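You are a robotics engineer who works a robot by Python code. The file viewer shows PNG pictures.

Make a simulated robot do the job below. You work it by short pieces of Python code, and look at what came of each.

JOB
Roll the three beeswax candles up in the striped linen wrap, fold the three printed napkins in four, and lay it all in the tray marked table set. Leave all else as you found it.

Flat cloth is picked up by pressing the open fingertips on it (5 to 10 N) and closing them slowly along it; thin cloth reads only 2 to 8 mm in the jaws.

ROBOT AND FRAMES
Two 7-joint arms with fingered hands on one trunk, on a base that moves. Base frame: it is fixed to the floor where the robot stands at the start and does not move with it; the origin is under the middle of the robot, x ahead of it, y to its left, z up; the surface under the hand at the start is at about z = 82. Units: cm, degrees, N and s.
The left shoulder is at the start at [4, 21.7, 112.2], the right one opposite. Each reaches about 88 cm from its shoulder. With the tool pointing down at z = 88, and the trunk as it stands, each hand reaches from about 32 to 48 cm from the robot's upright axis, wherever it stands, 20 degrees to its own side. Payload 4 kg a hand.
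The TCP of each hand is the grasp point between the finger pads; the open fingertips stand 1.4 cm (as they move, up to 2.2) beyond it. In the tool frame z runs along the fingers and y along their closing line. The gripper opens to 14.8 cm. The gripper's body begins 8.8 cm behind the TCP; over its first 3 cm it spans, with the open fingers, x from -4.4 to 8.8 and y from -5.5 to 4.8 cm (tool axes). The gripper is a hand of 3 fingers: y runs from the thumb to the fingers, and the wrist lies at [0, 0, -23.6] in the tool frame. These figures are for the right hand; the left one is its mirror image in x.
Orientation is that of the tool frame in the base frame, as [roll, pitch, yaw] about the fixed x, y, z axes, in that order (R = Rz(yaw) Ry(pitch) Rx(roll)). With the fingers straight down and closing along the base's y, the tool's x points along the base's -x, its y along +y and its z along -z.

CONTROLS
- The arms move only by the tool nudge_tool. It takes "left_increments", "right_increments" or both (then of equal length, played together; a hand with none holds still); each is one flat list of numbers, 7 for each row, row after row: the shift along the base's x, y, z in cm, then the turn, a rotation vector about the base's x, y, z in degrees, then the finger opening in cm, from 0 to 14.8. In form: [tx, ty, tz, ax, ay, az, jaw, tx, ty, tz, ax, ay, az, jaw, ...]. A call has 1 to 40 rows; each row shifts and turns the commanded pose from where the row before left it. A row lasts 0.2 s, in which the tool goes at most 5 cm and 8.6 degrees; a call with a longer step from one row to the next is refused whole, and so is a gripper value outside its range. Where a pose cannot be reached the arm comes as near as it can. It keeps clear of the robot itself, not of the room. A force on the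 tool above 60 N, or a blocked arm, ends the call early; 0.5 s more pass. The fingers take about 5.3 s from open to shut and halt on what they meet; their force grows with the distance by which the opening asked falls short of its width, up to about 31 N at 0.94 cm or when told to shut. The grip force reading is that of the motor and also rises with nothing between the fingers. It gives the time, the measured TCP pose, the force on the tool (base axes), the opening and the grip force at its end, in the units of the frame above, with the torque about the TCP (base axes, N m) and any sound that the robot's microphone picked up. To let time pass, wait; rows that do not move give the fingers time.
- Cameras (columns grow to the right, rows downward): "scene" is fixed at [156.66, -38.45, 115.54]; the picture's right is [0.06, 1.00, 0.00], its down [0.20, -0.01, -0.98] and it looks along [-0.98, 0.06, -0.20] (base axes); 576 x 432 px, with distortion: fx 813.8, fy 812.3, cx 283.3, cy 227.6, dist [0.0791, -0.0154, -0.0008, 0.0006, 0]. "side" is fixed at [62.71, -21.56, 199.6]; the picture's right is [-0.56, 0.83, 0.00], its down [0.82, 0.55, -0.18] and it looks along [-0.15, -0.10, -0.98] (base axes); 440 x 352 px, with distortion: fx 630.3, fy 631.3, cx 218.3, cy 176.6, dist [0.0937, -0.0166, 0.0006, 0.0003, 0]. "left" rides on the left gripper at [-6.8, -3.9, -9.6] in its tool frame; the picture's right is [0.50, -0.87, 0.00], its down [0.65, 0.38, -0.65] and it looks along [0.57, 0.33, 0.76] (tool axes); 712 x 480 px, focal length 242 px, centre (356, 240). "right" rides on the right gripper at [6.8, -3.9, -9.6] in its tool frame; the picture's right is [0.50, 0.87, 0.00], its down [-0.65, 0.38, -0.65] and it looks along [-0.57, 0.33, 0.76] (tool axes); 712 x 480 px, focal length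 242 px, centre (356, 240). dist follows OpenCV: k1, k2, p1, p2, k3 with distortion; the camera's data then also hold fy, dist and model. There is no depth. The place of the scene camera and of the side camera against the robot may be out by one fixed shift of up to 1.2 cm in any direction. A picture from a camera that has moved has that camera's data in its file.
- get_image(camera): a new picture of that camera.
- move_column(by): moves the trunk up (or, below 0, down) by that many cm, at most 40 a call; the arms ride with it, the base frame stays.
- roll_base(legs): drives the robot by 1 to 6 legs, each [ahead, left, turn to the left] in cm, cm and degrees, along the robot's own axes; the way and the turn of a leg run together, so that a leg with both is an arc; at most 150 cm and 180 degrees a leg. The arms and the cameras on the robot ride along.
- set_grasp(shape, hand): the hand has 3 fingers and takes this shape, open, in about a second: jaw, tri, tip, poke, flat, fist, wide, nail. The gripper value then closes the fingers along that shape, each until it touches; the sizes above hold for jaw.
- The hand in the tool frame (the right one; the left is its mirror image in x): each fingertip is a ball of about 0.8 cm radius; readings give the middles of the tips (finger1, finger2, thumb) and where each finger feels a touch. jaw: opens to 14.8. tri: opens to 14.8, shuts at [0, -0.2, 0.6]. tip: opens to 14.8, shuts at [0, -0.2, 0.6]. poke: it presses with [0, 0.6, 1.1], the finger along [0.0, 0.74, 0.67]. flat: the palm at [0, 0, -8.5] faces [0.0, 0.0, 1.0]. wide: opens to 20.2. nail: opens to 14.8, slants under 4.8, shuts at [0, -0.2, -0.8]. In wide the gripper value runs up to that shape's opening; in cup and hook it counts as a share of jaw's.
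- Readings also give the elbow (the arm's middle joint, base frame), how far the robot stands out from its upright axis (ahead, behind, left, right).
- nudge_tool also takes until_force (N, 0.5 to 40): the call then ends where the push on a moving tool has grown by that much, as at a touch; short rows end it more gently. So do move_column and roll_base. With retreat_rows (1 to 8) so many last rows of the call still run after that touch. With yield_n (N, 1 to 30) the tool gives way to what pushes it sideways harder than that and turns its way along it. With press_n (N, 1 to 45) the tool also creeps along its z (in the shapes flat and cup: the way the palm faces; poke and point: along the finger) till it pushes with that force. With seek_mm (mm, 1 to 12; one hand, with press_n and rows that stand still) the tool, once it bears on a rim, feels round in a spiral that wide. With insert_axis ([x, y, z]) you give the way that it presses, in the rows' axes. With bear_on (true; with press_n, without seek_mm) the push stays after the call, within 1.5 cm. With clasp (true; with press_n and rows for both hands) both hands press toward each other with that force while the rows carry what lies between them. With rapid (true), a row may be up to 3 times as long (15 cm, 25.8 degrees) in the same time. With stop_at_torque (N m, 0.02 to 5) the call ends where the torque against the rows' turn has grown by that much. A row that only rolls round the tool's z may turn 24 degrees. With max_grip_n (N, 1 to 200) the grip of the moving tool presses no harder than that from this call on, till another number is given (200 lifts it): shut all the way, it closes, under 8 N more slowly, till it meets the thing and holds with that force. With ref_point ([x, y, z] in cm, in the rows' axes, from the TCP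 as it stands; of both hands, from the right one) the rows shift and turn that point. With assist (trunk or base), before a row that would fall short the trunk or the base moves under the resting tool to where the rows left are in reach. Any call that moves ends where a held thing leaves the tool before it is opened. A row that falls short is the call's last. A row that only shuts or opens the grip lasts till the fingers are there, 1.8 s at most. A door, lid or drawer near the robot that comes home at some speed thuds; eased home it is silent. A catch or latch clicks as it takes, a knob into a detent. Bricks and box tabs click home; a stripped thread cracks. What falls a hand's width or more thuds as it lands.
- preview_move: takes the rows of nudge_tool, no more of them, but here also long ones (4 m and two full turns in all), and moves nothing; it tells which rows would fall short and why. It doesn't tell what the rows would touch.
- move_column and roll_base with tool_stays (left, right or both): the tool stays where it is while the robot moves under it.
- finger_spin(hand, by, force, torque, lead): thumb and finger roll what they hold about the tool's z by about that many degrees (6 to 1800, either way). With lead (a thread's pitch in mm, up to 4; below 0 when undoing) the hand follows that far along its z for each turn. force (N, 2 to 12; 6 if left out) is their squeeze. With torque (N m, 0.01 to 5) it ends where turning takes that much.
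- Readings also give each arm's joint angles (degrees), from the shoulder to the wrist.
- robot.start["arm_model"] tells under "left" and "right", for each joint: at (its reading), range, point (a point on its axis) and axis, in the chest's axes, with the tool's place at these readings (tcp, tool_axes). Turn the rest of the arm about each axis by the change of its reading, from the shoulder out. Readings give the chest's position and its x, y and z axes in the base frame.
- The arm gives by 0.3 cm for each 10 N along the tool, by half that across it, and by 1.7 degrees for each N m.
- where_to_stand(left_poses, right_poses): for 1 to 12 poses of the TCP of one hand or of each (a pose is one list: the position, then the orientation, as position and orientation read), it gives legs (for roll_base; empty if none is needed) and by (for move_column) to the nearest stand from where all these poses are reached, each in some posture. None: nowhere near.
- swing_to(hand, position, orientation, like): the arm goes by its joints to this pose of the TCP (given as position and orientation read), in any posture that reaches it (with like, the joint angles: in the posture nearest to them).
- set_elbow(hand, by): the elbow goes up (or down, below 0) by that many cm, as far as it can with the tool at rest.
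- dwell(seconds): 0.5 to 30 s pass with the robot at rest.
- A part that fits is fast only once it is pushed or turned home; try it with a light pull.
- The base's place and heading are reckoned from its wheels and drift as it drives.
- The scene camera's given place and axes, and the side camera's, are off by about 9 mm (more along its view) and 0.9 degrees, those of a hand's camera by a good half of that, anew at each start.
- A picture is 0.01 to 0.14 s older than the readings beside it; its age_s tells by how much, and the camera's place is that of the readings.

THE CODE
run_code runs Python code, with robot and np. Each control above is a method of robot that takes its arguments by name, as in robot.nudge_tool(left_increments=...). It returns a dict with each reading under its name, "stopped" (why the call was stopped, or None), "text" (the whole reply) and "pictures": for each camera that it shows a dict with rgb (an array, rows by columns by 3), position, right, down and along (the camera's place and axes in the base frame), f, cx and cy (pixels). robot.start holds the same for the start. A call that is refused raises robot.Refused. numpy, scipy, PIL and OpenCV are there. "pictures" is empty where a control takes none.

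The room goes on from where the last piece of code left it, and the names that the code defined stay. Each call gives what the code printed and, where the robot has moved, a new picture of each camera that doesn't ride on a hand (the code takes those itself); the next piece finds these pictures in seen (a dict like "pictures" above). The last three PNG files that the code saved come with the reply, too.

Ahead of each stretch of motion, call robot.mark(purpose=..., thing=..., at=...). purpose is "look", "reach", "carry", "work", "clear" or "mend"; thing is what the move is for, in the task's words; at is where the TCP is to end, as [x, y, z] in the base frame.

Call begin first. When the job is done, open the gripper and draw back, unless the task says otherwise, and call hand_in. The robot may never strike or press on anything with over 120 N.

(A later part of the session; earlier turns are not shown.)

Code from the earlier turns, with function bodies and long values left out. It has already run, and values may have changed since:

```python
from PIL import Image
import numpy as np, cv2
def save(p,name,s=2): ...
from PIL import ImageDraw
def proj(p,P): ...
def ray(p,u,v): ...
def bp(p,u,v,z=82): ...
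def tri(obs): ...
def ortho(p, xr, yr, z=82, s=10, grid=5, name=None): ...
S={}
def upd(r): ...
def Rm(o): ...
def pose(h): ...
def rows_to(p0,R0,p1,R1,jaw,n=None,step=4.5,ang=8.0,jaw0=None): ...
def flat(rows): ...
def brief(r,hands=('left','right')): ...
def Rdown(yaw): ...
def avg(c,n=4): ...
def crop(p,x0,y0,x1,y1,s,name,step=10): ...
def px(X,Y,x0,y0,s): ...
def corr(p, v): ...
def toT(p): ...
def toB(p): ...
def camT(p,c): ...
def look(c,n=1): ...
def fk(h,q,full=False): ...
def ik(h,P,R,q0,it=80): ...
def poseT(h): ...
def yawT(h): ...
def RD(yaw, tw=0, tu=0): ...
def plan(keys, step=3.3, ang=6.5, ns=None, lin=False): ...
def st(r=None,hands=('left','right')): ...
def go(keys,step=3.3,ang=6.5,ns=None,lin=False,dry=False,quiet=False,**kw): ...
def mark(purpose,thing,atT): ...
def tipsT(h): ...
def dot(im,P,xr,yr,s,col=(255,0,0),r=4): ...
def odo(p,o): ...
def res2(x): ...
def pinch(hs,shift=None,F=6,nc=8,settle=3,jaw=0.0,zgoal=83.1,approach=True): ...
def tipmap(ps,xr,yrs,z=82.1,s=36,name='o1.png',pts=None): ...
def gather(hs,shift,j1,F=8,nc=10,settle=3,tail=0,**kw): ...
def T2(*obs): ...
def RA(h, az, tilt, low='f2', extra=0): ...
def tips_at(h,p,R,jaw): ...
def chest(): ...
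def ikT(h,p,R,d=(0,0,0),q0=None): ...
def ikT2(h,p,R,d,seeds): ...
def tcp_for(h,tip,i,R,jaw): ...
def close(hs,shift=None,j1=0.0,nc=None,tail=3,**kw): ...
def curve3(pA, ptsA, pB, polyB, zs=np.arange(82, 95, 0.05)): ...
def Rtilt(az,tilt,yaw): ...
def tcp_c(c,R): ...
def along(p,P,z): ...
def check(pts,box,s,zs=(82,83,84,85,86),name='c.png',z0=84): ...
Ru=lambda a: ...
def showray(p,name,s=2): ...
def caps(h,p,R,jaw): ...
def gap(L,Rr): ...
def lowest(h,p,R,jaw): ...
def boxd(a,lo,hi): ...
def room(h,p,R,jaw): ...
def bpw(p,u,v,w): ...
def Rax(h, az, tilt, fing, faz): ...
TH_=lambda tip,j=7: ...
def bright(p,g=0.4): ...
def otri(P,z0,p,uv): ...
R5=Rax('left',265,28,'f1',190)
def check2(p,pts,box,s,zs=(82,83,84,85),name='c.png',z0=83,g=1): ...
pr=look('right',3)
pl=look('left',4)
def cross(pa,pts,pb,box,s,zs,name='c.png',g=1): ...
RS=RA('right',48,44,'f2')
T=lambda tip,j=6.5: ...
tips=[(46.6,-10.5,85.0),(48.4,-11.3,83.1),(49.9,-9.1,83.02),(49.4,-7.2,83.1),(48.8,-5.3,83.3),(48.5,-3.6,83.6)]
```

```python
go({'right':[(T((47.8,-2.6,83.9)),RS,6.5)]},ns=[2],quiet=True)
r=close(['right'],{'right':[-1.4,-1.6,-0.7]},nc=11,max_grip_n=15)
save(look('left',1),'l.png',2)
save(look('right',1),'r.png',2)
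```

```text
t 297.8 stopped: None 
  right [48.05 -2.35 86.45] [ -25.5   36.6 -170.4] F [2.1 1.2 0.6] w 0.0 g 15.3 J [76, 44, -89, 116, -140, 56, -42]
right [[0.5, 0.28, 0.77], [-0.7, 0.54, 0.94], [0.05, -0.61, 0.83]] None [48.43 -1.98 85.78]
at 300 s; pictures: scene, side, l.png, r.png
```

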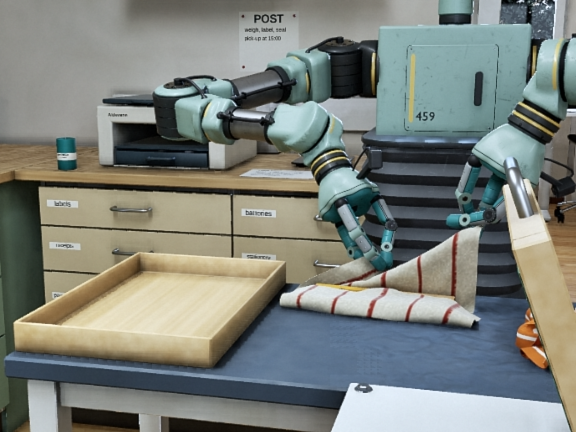

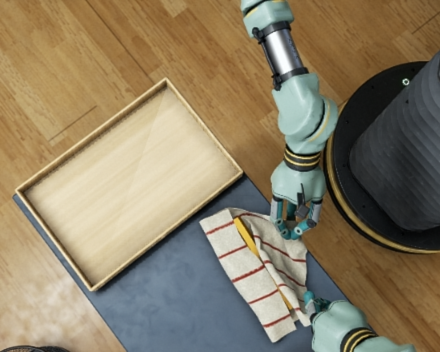

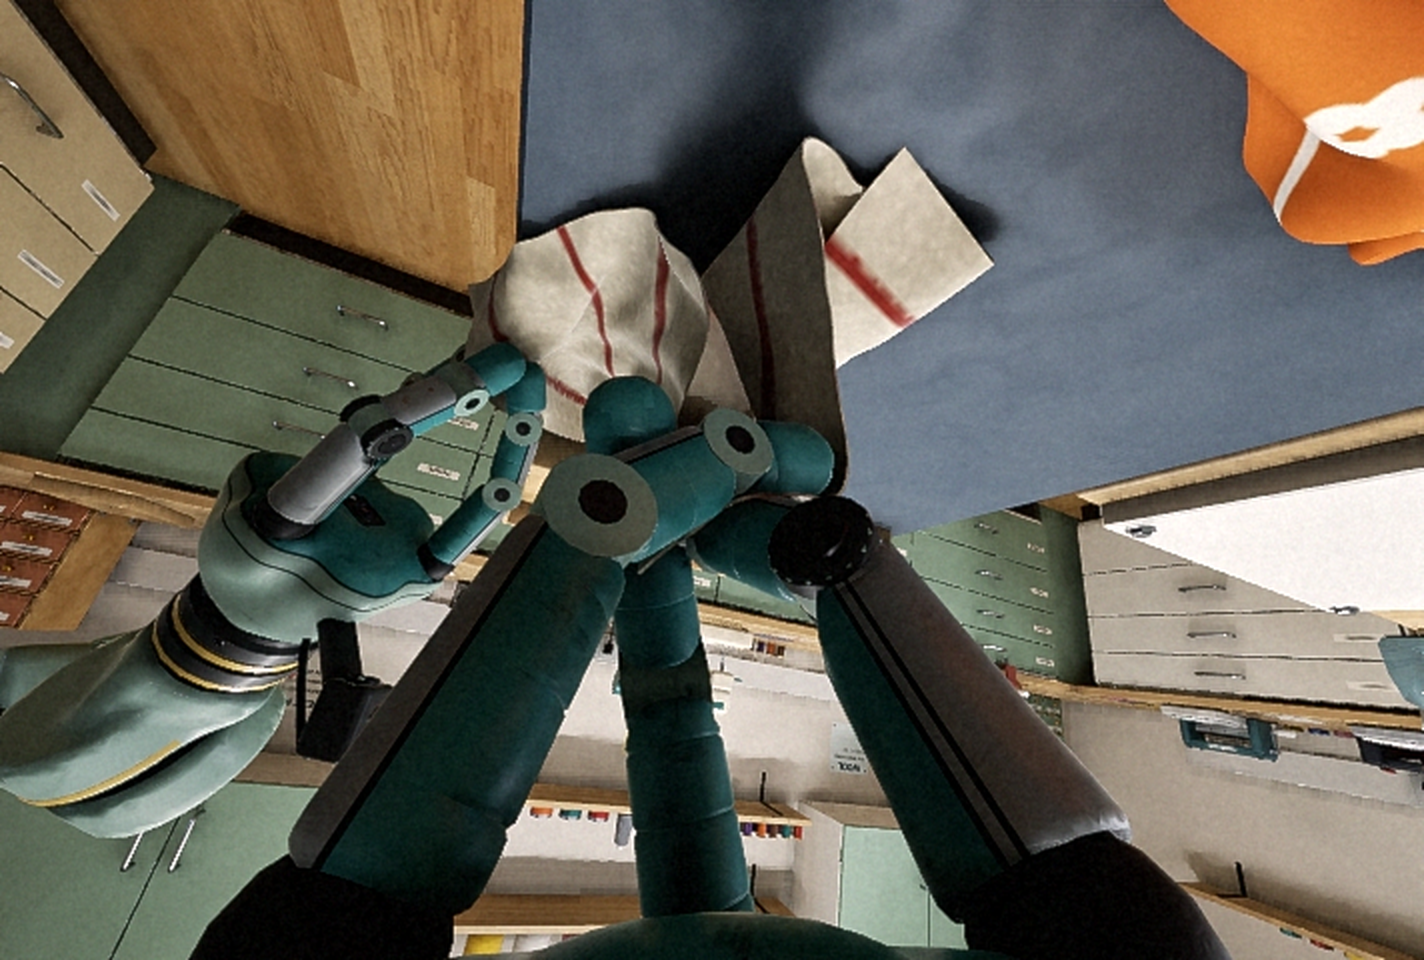

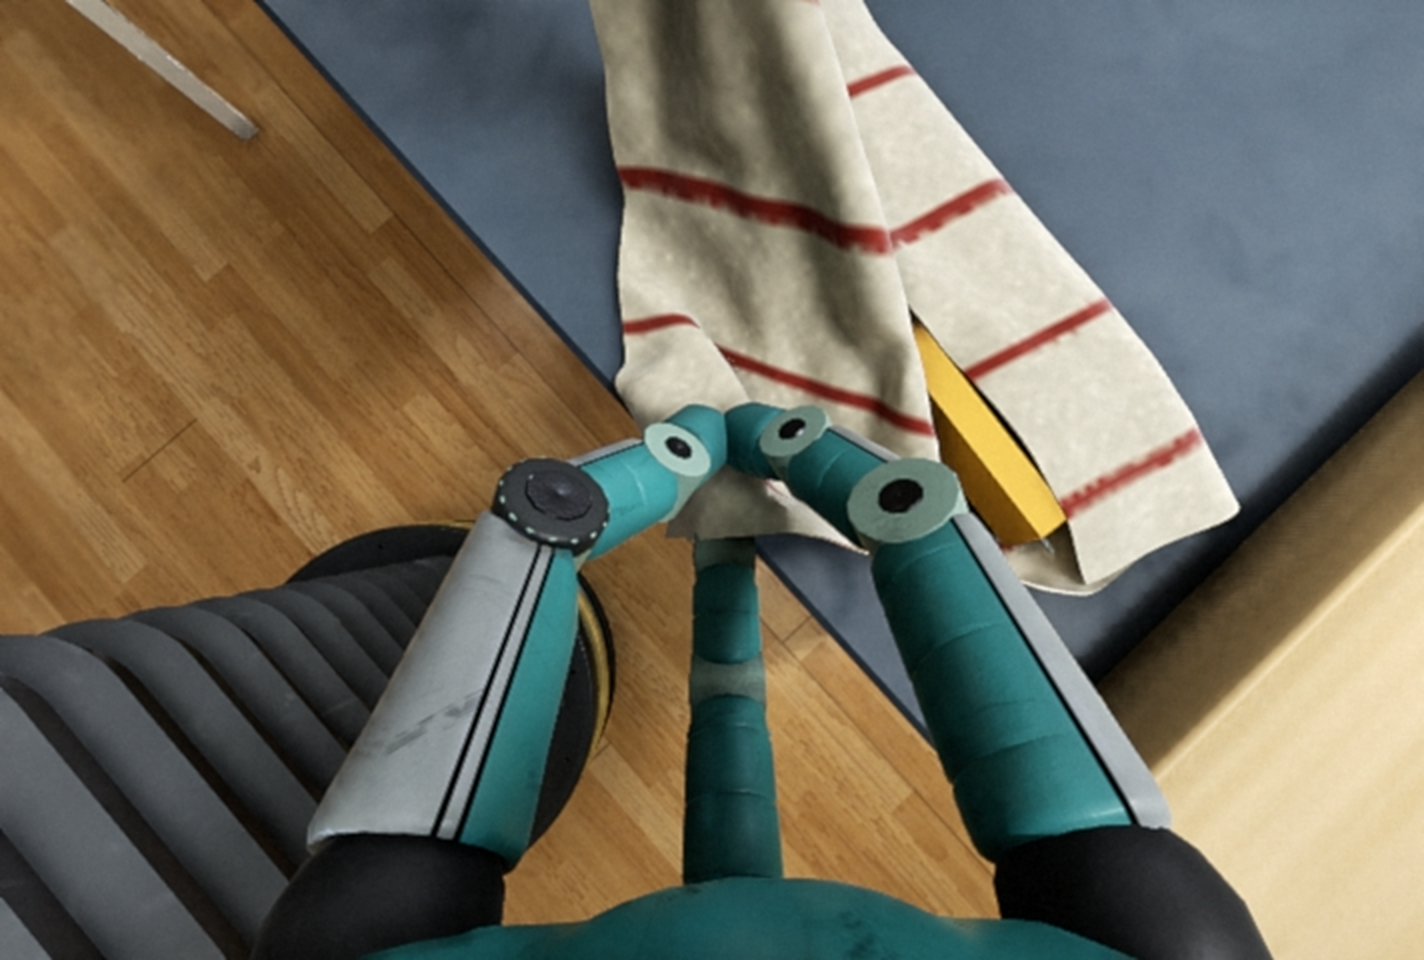

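```python
mark('work','striped linen wrap',(59.5,-9.6,91))
Ra=Rax('right',65,40,'f2',205); Rb=Rax('right',85,35,'f2',170)
go({'right':[(tcp_c((48.3,-6,88.6),Ra),Ra,0),(tcp_c((49.6,-9.2,90.6),Rb),Rb,0)],'left':[(None,None,0),((55.8,8.6,92.3),R5,0)]},step=1.6,ang=6)
r=upd(robot.roll_base(legs=[[9.5,0,0]],tool_stays='left')); st(r); print(r['robot x, y, heading'])
crop(look('scene',2),260,190,520,360,5,'a.png')
ortho(look('side',2),(40,76),(-20,18),z=86,s=24,grid=2,name='o2.png')
save(look('right',1),'r.png',2)
```

```text
t 303.6 stopped: None 
  right [49.6  -9.56 91.11] [-29.7 -19.4 145. ] F [2.1 0.7 0.9] w 0.0 g 15.2 J [84, 45, -83, 89, -93, 78, -32]
  left [55.77  8.56 92.33] [ 27.1   6.8 161.9] F [ 0.9 -1.   0.2] w 0.0 g 30.6 J [88, 19, -84, 61, -99, 92, 82]
t 306.5 stopped: None 
  left [55.56  8.59 92.37] [ 27.1   7.  161.9] F [ 1.1 -0.8  1.1] w 0.0 g 30.9 J [86, 30, -82, 92, -103, 87, 105]
  right [58.85 -9.61 91.17] [-29.7 -19.2 144.9] F [2.2 0.1 0.3] w 0.0 g 15.2 J [84, 45, -83, 89, -93, 78, -32]
[4.86, 4.03, -17.4]
at 307 s; pictures: scene, side, a.png, o2.png, r.png
```

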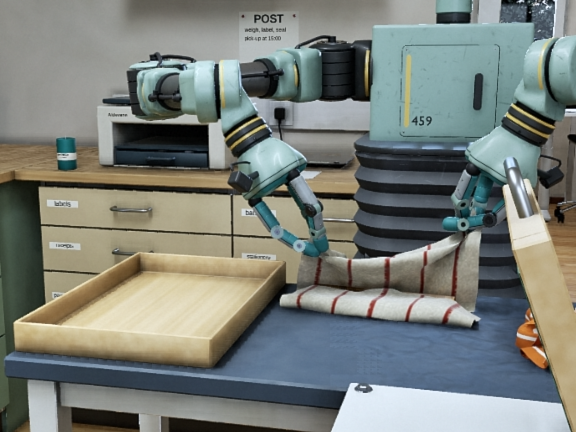

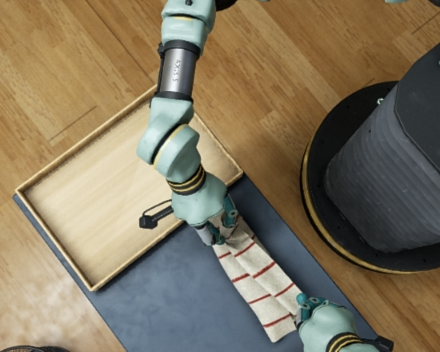

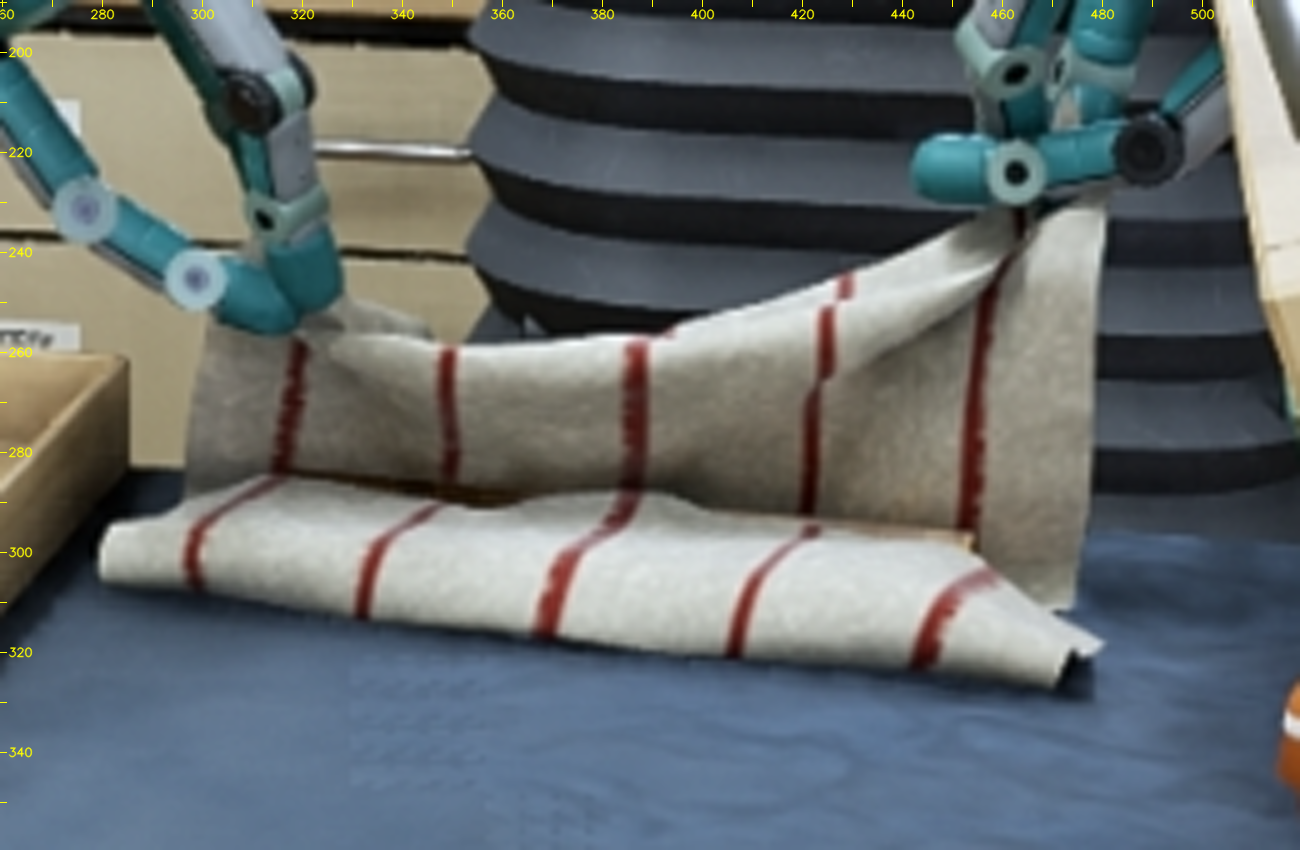

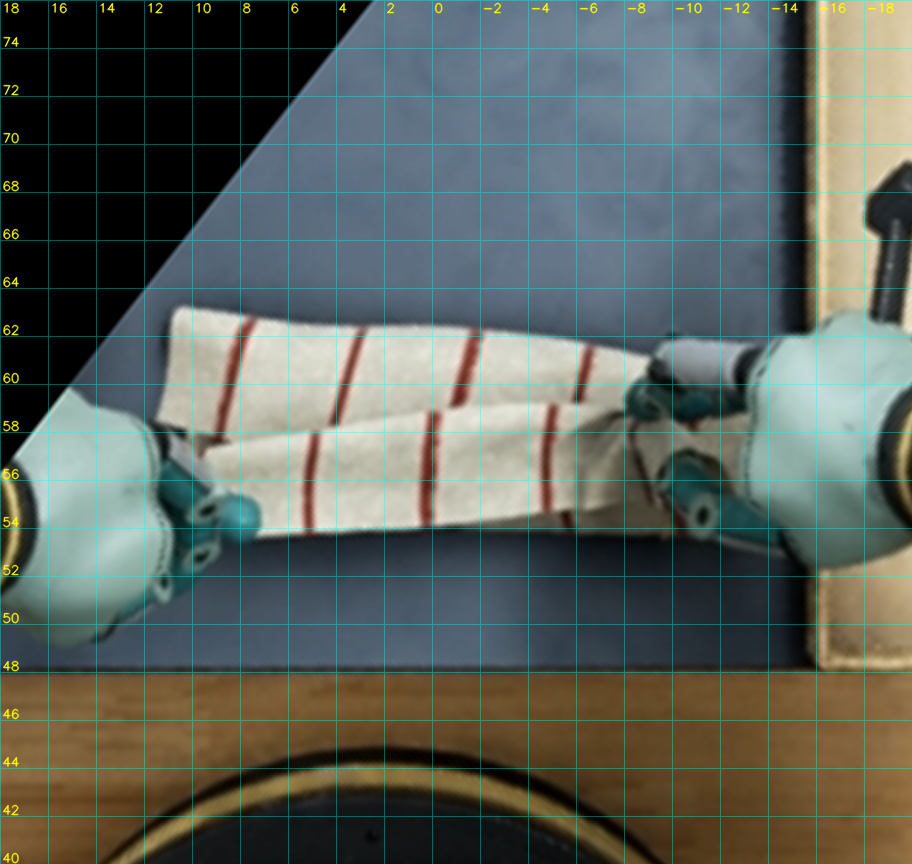

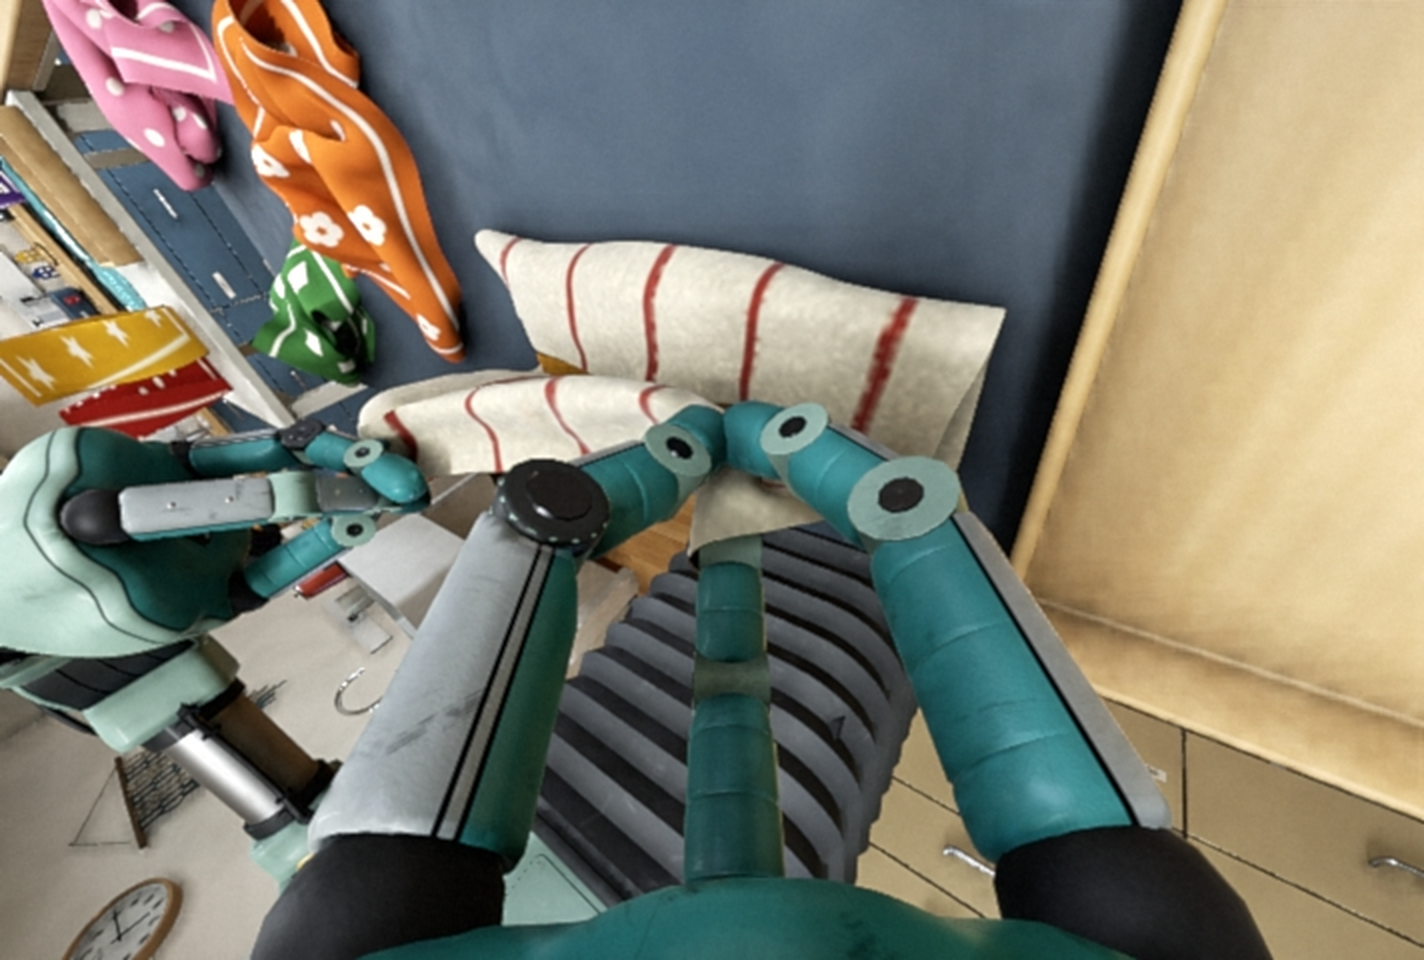

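```python
Rr1=Rax('right',97,55,'f2',85); Rl1=Rax('left',250,48,'f1',240)
kr=(tcp_c((60.2,-9.7,90),Rr1),Rr1,0); kl=(tcp_c((61,8.7,90.3),Rl1),Rl1,0)
print(room('right',*kr),room('left',*kl),gap(kl,kr))
mark('work','striped linen wrap',kr[0])
go({'right':[kr],'left':[kl]},ang=6)
crop(look('scene',2),260,190,520,360,5,'a.png')
ortho(look('side',2),(40,76),(-20,18),z=86,s=24,grid=2,name='o2.png')
save(look('right',1),'r.png',2)
```

```text
{} {} (np.float64(15.71), [60.4, 8.4, 93.6])
t 311.0 stopped: None 
  right [ 60.31 -10.24  90.31] [ 44.2 -37.4  39.2] F [2.1 1.4 1.1] w 0.0 g 14.9 J [76, 41, -79, 68, -71, 87, 25]
  left [61.24  9.15 90.74] [  35.8  -34.9 -161.8] F [ 1.1 -0.7  1. ] w 0.0 g 31.1 J [79, 22, -77, 56, -86, 99, 119]
at 315 s; pictures: scene, side, a.png, o2.png, r.png
```

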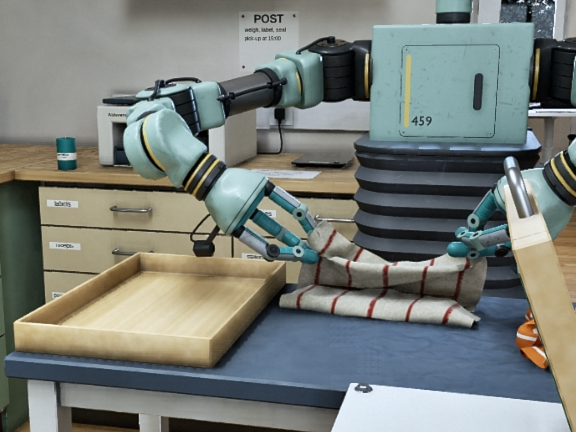

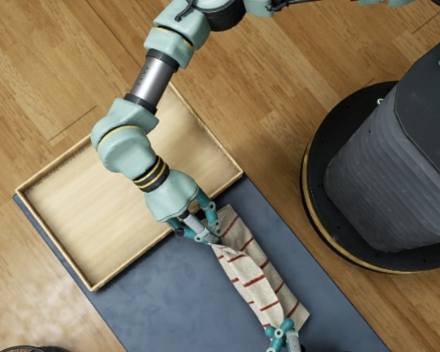

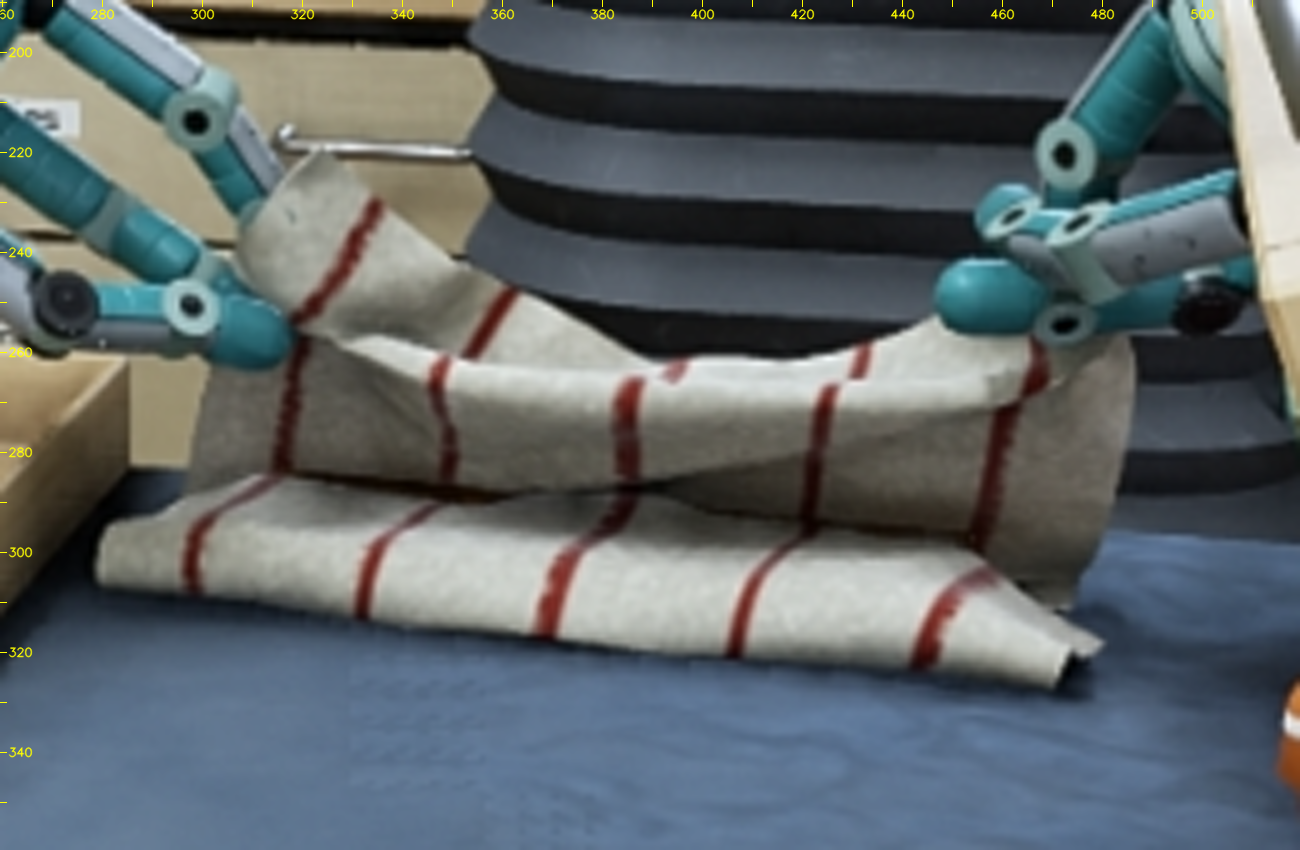

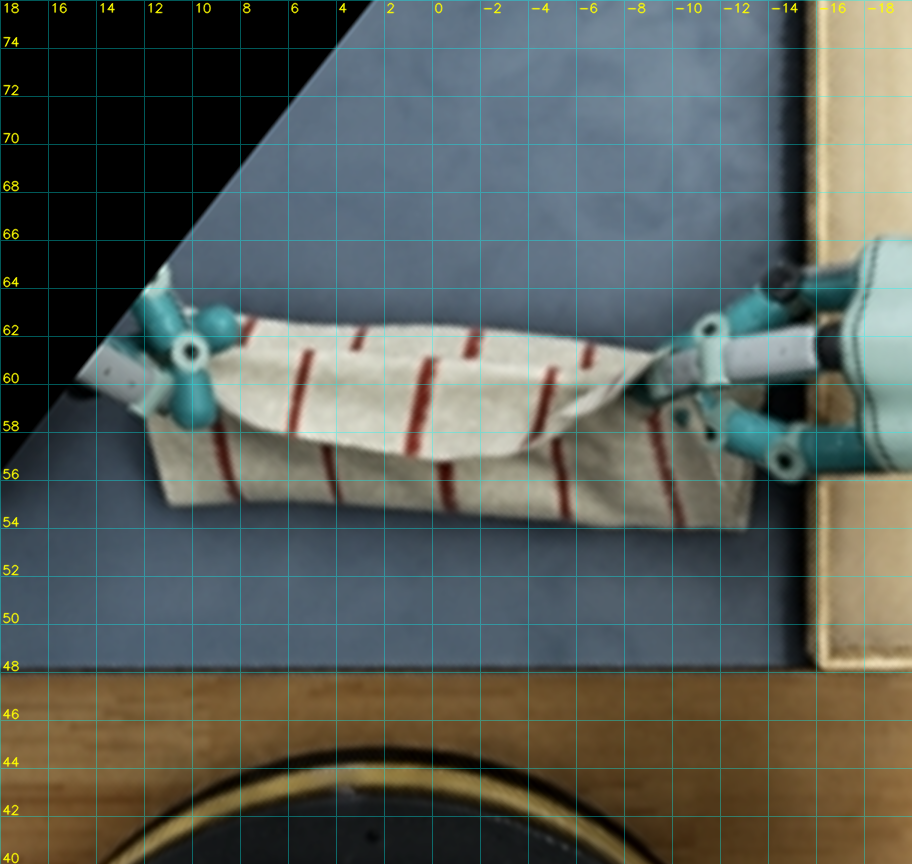

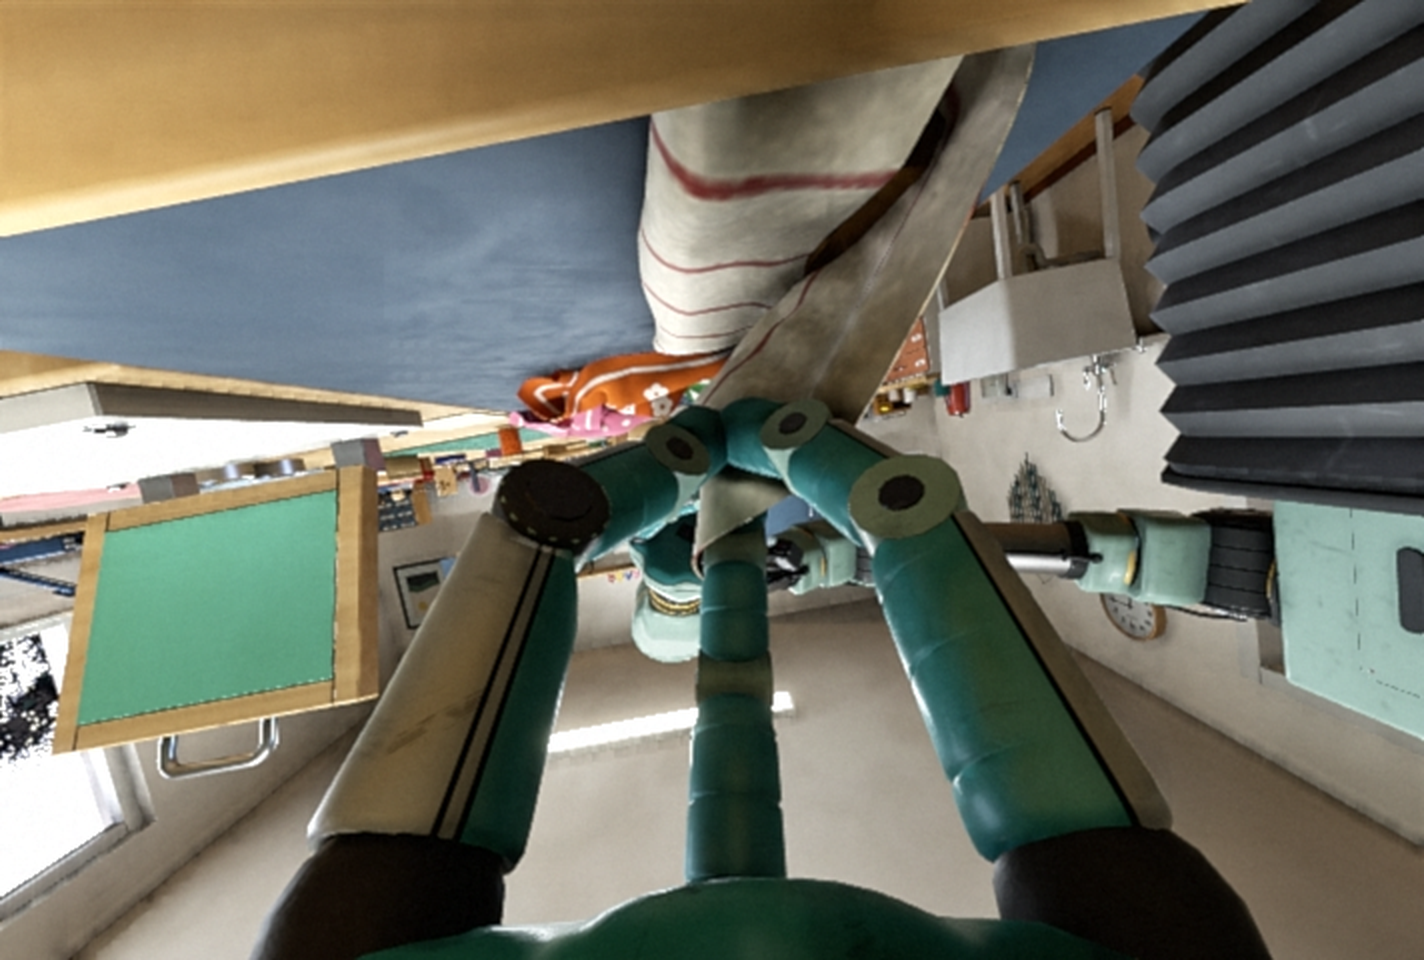

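```python
best=[]
for az,tilt,fz,z in [(118,52,62,87.6),(125,48,65,87.4),(130,45,70,87.2),(125,45,55,87.4)]:
    Rr2=Rax('right',az,tilt,'f2',fz); kr=(tcp_c((62.4,-9.7,z),Rr2),Rr2,0)
    print(az,tilt,fz,room('right',*kr),ikT('right',kr[0],Rr2,q0=np.array(S['right_joint angles'])), np.round((Rr2*Rr1.inv()).as_rotvec(degrees=True)))
for az,tilt,fz in [(235,45,265),(240,45,270)]:
    Rl2=Rax('left',az,tilt,'f1',fz); kl=(tcp_c((64.3,8.7,87.8),Rl2),Rl2,0)
    print(az,tilt,fz,room('left',*kl),ikT('left',kl[0],Rl2,q0=np.array(S['left_joint angles'])), np.round((Rl2*Rl1.inv()).as_rotvec(degrees=True)))
    tp=kl[0]+Rl2.apply(S['left_fingertips']); print(tp.round(1))
```

```text
118 52 62 {'trayL': -0.29} (array([  82.22,   13.52, -102.13,   10.88,  -82.23,  133.75,    8.43]), np.float64(0.622858454441277)) [-13.  33.  -6.]
125 48 65 {'trayL': 0.06} (array([  83.8 ,   11.6 , -105.86,   10.88,  -85.5 ,  135.21,    6.89]), np.float64(1.2279339520234316)) [-19.  32.  -3.]
130 45 70 {'trayL': 0.42} (array([  84.77,   10.13, -108.26,   10.88,  -87.84,  135.81,    2.88]), np.float64(1.5068545502859165)) [-23.  30.   1.]
125 45 55 {'trayL': 0.35} (array([  84.52,   10.92, -107.08,   10.88,  -85.85,  134.12,   17.67]), np.float64(0.7556354717180613)) [-24.  38. -11.]
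235 45 265 {} (array([ 84.38,  -0.38, -98.49,   6.88, -85.94, 124.78, 111.23]), np.float64(1.8193114709376395)) [16. 24. 13.]
[[63.2 11.  88.4]
 [63.9  8.1 91.3]
 [66.4  8.5 88.7]]
240 45 270 {} (array([ 83.65,   1.92, -91.04,  10.9 , -89.68, 121.06, 118.75]), np.float64(0.9267916437808744)) [15. 25. 18.]
[[63.  10.9 88.4]
 [63.9  8.1 91.3]
 [66.4  8.6 88.7]]
at 315 s; pictures: none, as the robot has not moved
```

```python
r=upd(robot.roll_base(legs=[[10,0,0]],tool_stays='both')); st(r); print(r['robot x, y, heading'])
Rr2=Rax('right',127,45,'f2',58); kr=(tcp_c((62.4,-9.5,87.6),Rr2),Rr2,0)
Rl2=Rax('left',236,45,'f1',265); kl=(tcp_c((64.0,8.6,86.6),Rl2),Rl2,0)
print(room('right',*kr),room('left',*kl))
mark('work','striped linen wrap',kr[0])
go({'right':[kr],'left':[kl]},ang=6)
crop(look('scene',2),260,190,520,360,5,'a.png')
ortho(look('side',2),(40,76),(-20,18),z=85,s=24,grid=2,name='o2.png')
save(look('right',1),'r.png',2)
```

```text
t 321.8 stopped: None 
  left [60.9   9.2  90.81] [  35.8  -34.8 -161.7] F [ 1.2 -1.   1.1] w 0.0 g 30.5 J [73, 36, -73, 91, -87, 85, 143]
  right [ 60.02 -10.23  90.39] [ 44.1 -37.5  39.2] F [1.8 1.6 0.9] w 0.0 g 14.4 J [70, 56, -76, 97, -71, 73, 41]
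[14.1, 1.02, -17.3]
{'trayL': 0.59} {}
t 324.6 stopped: None 
  right [62.75 -9.79 88.01] [44.6  6.6 30.7] F [0.2 0.6 2. ] w 0.0 g 14.6 J [84, 37, -93, 71, -80, 104, 59]
  left [64.29  9.   87.08] [   1.   -44.8 -125.3] F [ 0.8 -0.3  1.7] w 0.0 g 30.6 J [78, 25, -82, 69, -87, 99, 154]
at 328 s; pictures: scene, side, a.png, o2.png, r.png
```

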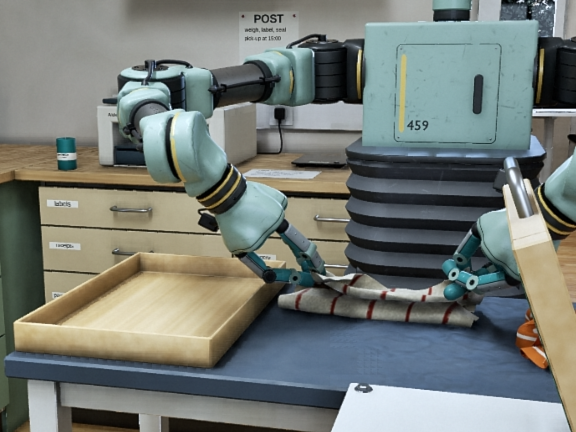

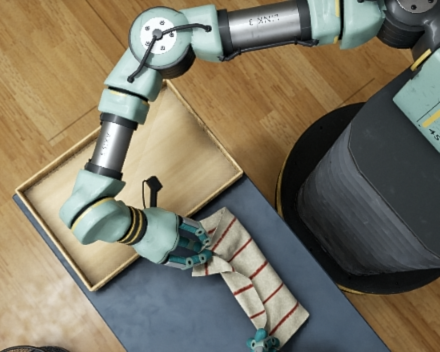

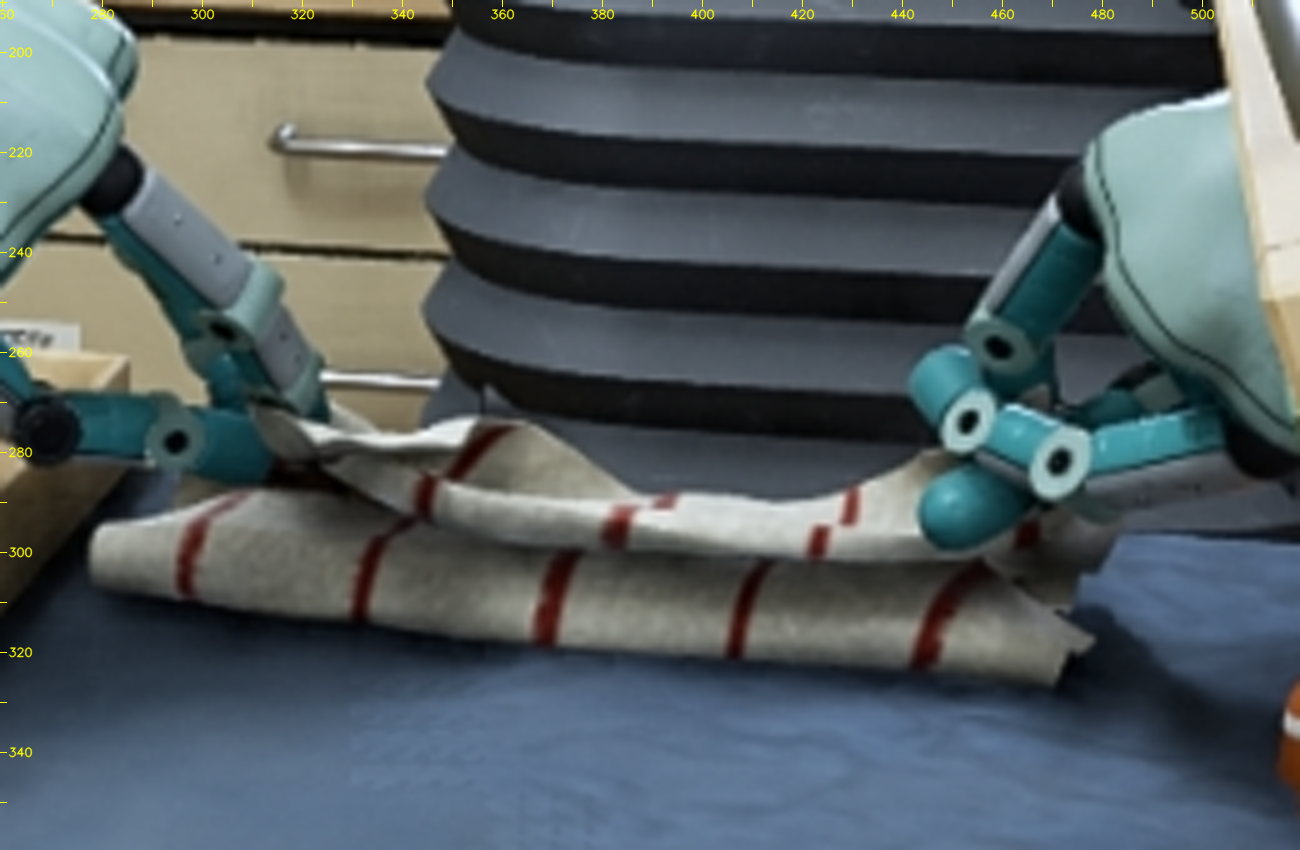

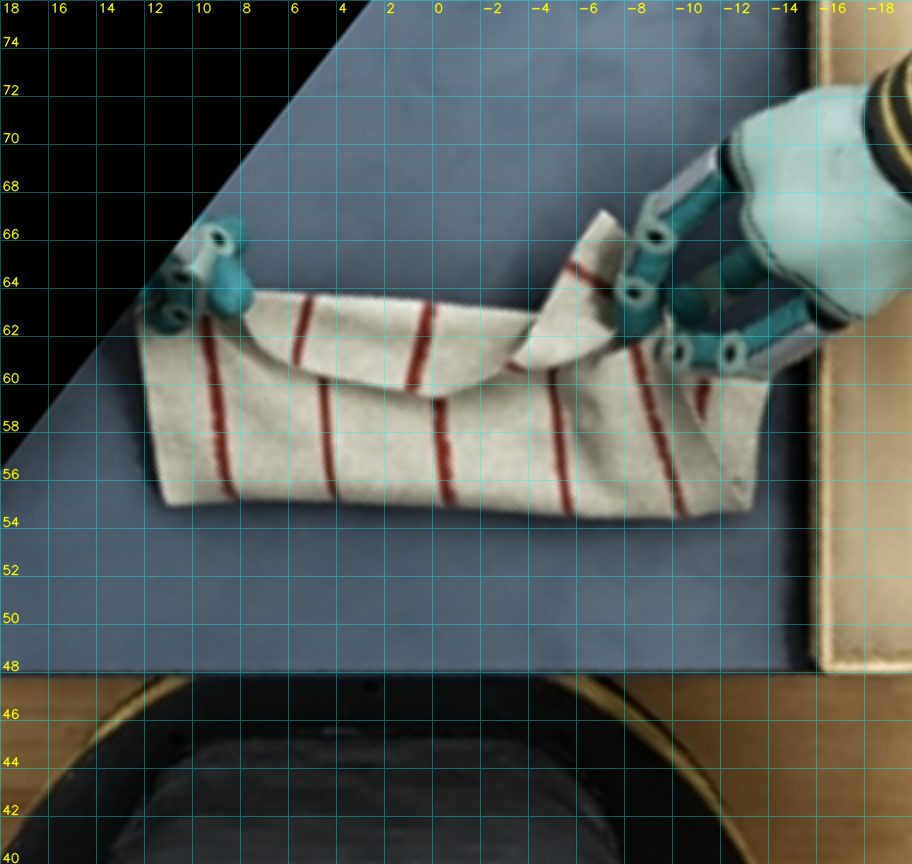

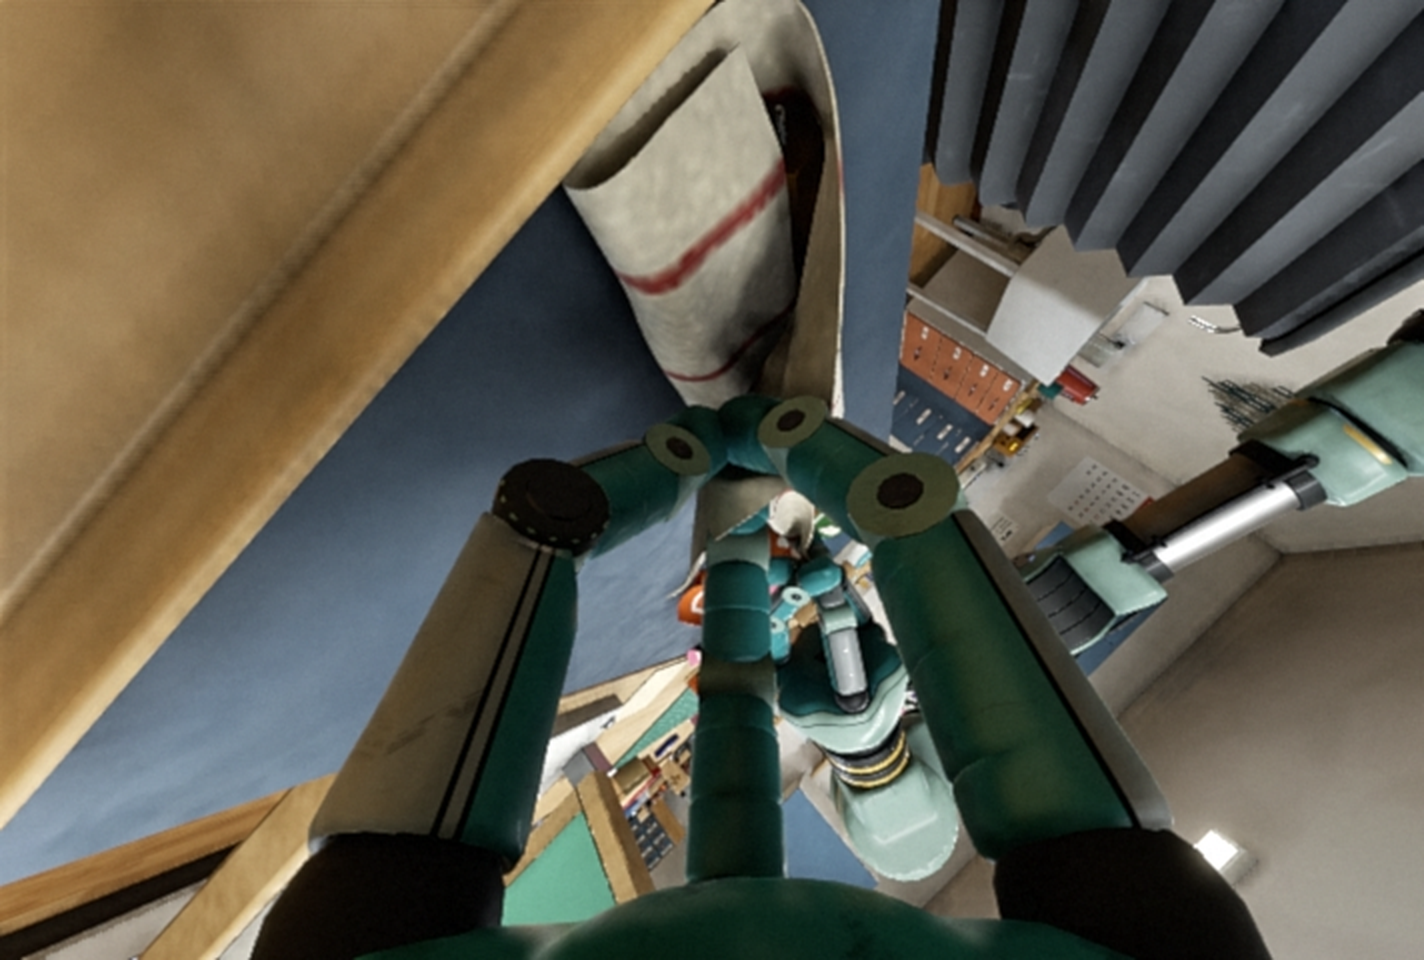

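```python
mark('clear','striped linen wrap',(66.5,14,90))
go({'left':[(None,None,3.6)]},ns=[9],quiet=True); print(S['left_fingertips'],S['left_width'])
crop(look('scene',2),260,190,520,360,5,'b.png')
go({'left':[((66,12.8,88.5),None,4),((65,14.5,92),Rax('left',250,35,'f1',240),4)]},ns=[3,4])
crop(look('scene',2),260,190,520,360,5,'a.png')
ortho(look('side',2),(40,76),(-20,18),z=85,s=24,grid=2,name='o2.png')
```

```text
[[-2.15, 1.27, 0.61], [2.12, 1.33, 0.66], [-0.05, -2.57, 0.64]] 3.62
t 337.0 stopped: None 
  left [64.96 14.55 91.97] [  24.   -26.  -155.8] F [ 1.7 -1.  -0.2] w 4.0 g 0.0 J [84, 36, -81, 84, -93, 94, 137]
at 340 s; pictures: scene, side, b.png, a.png, o2.png
```

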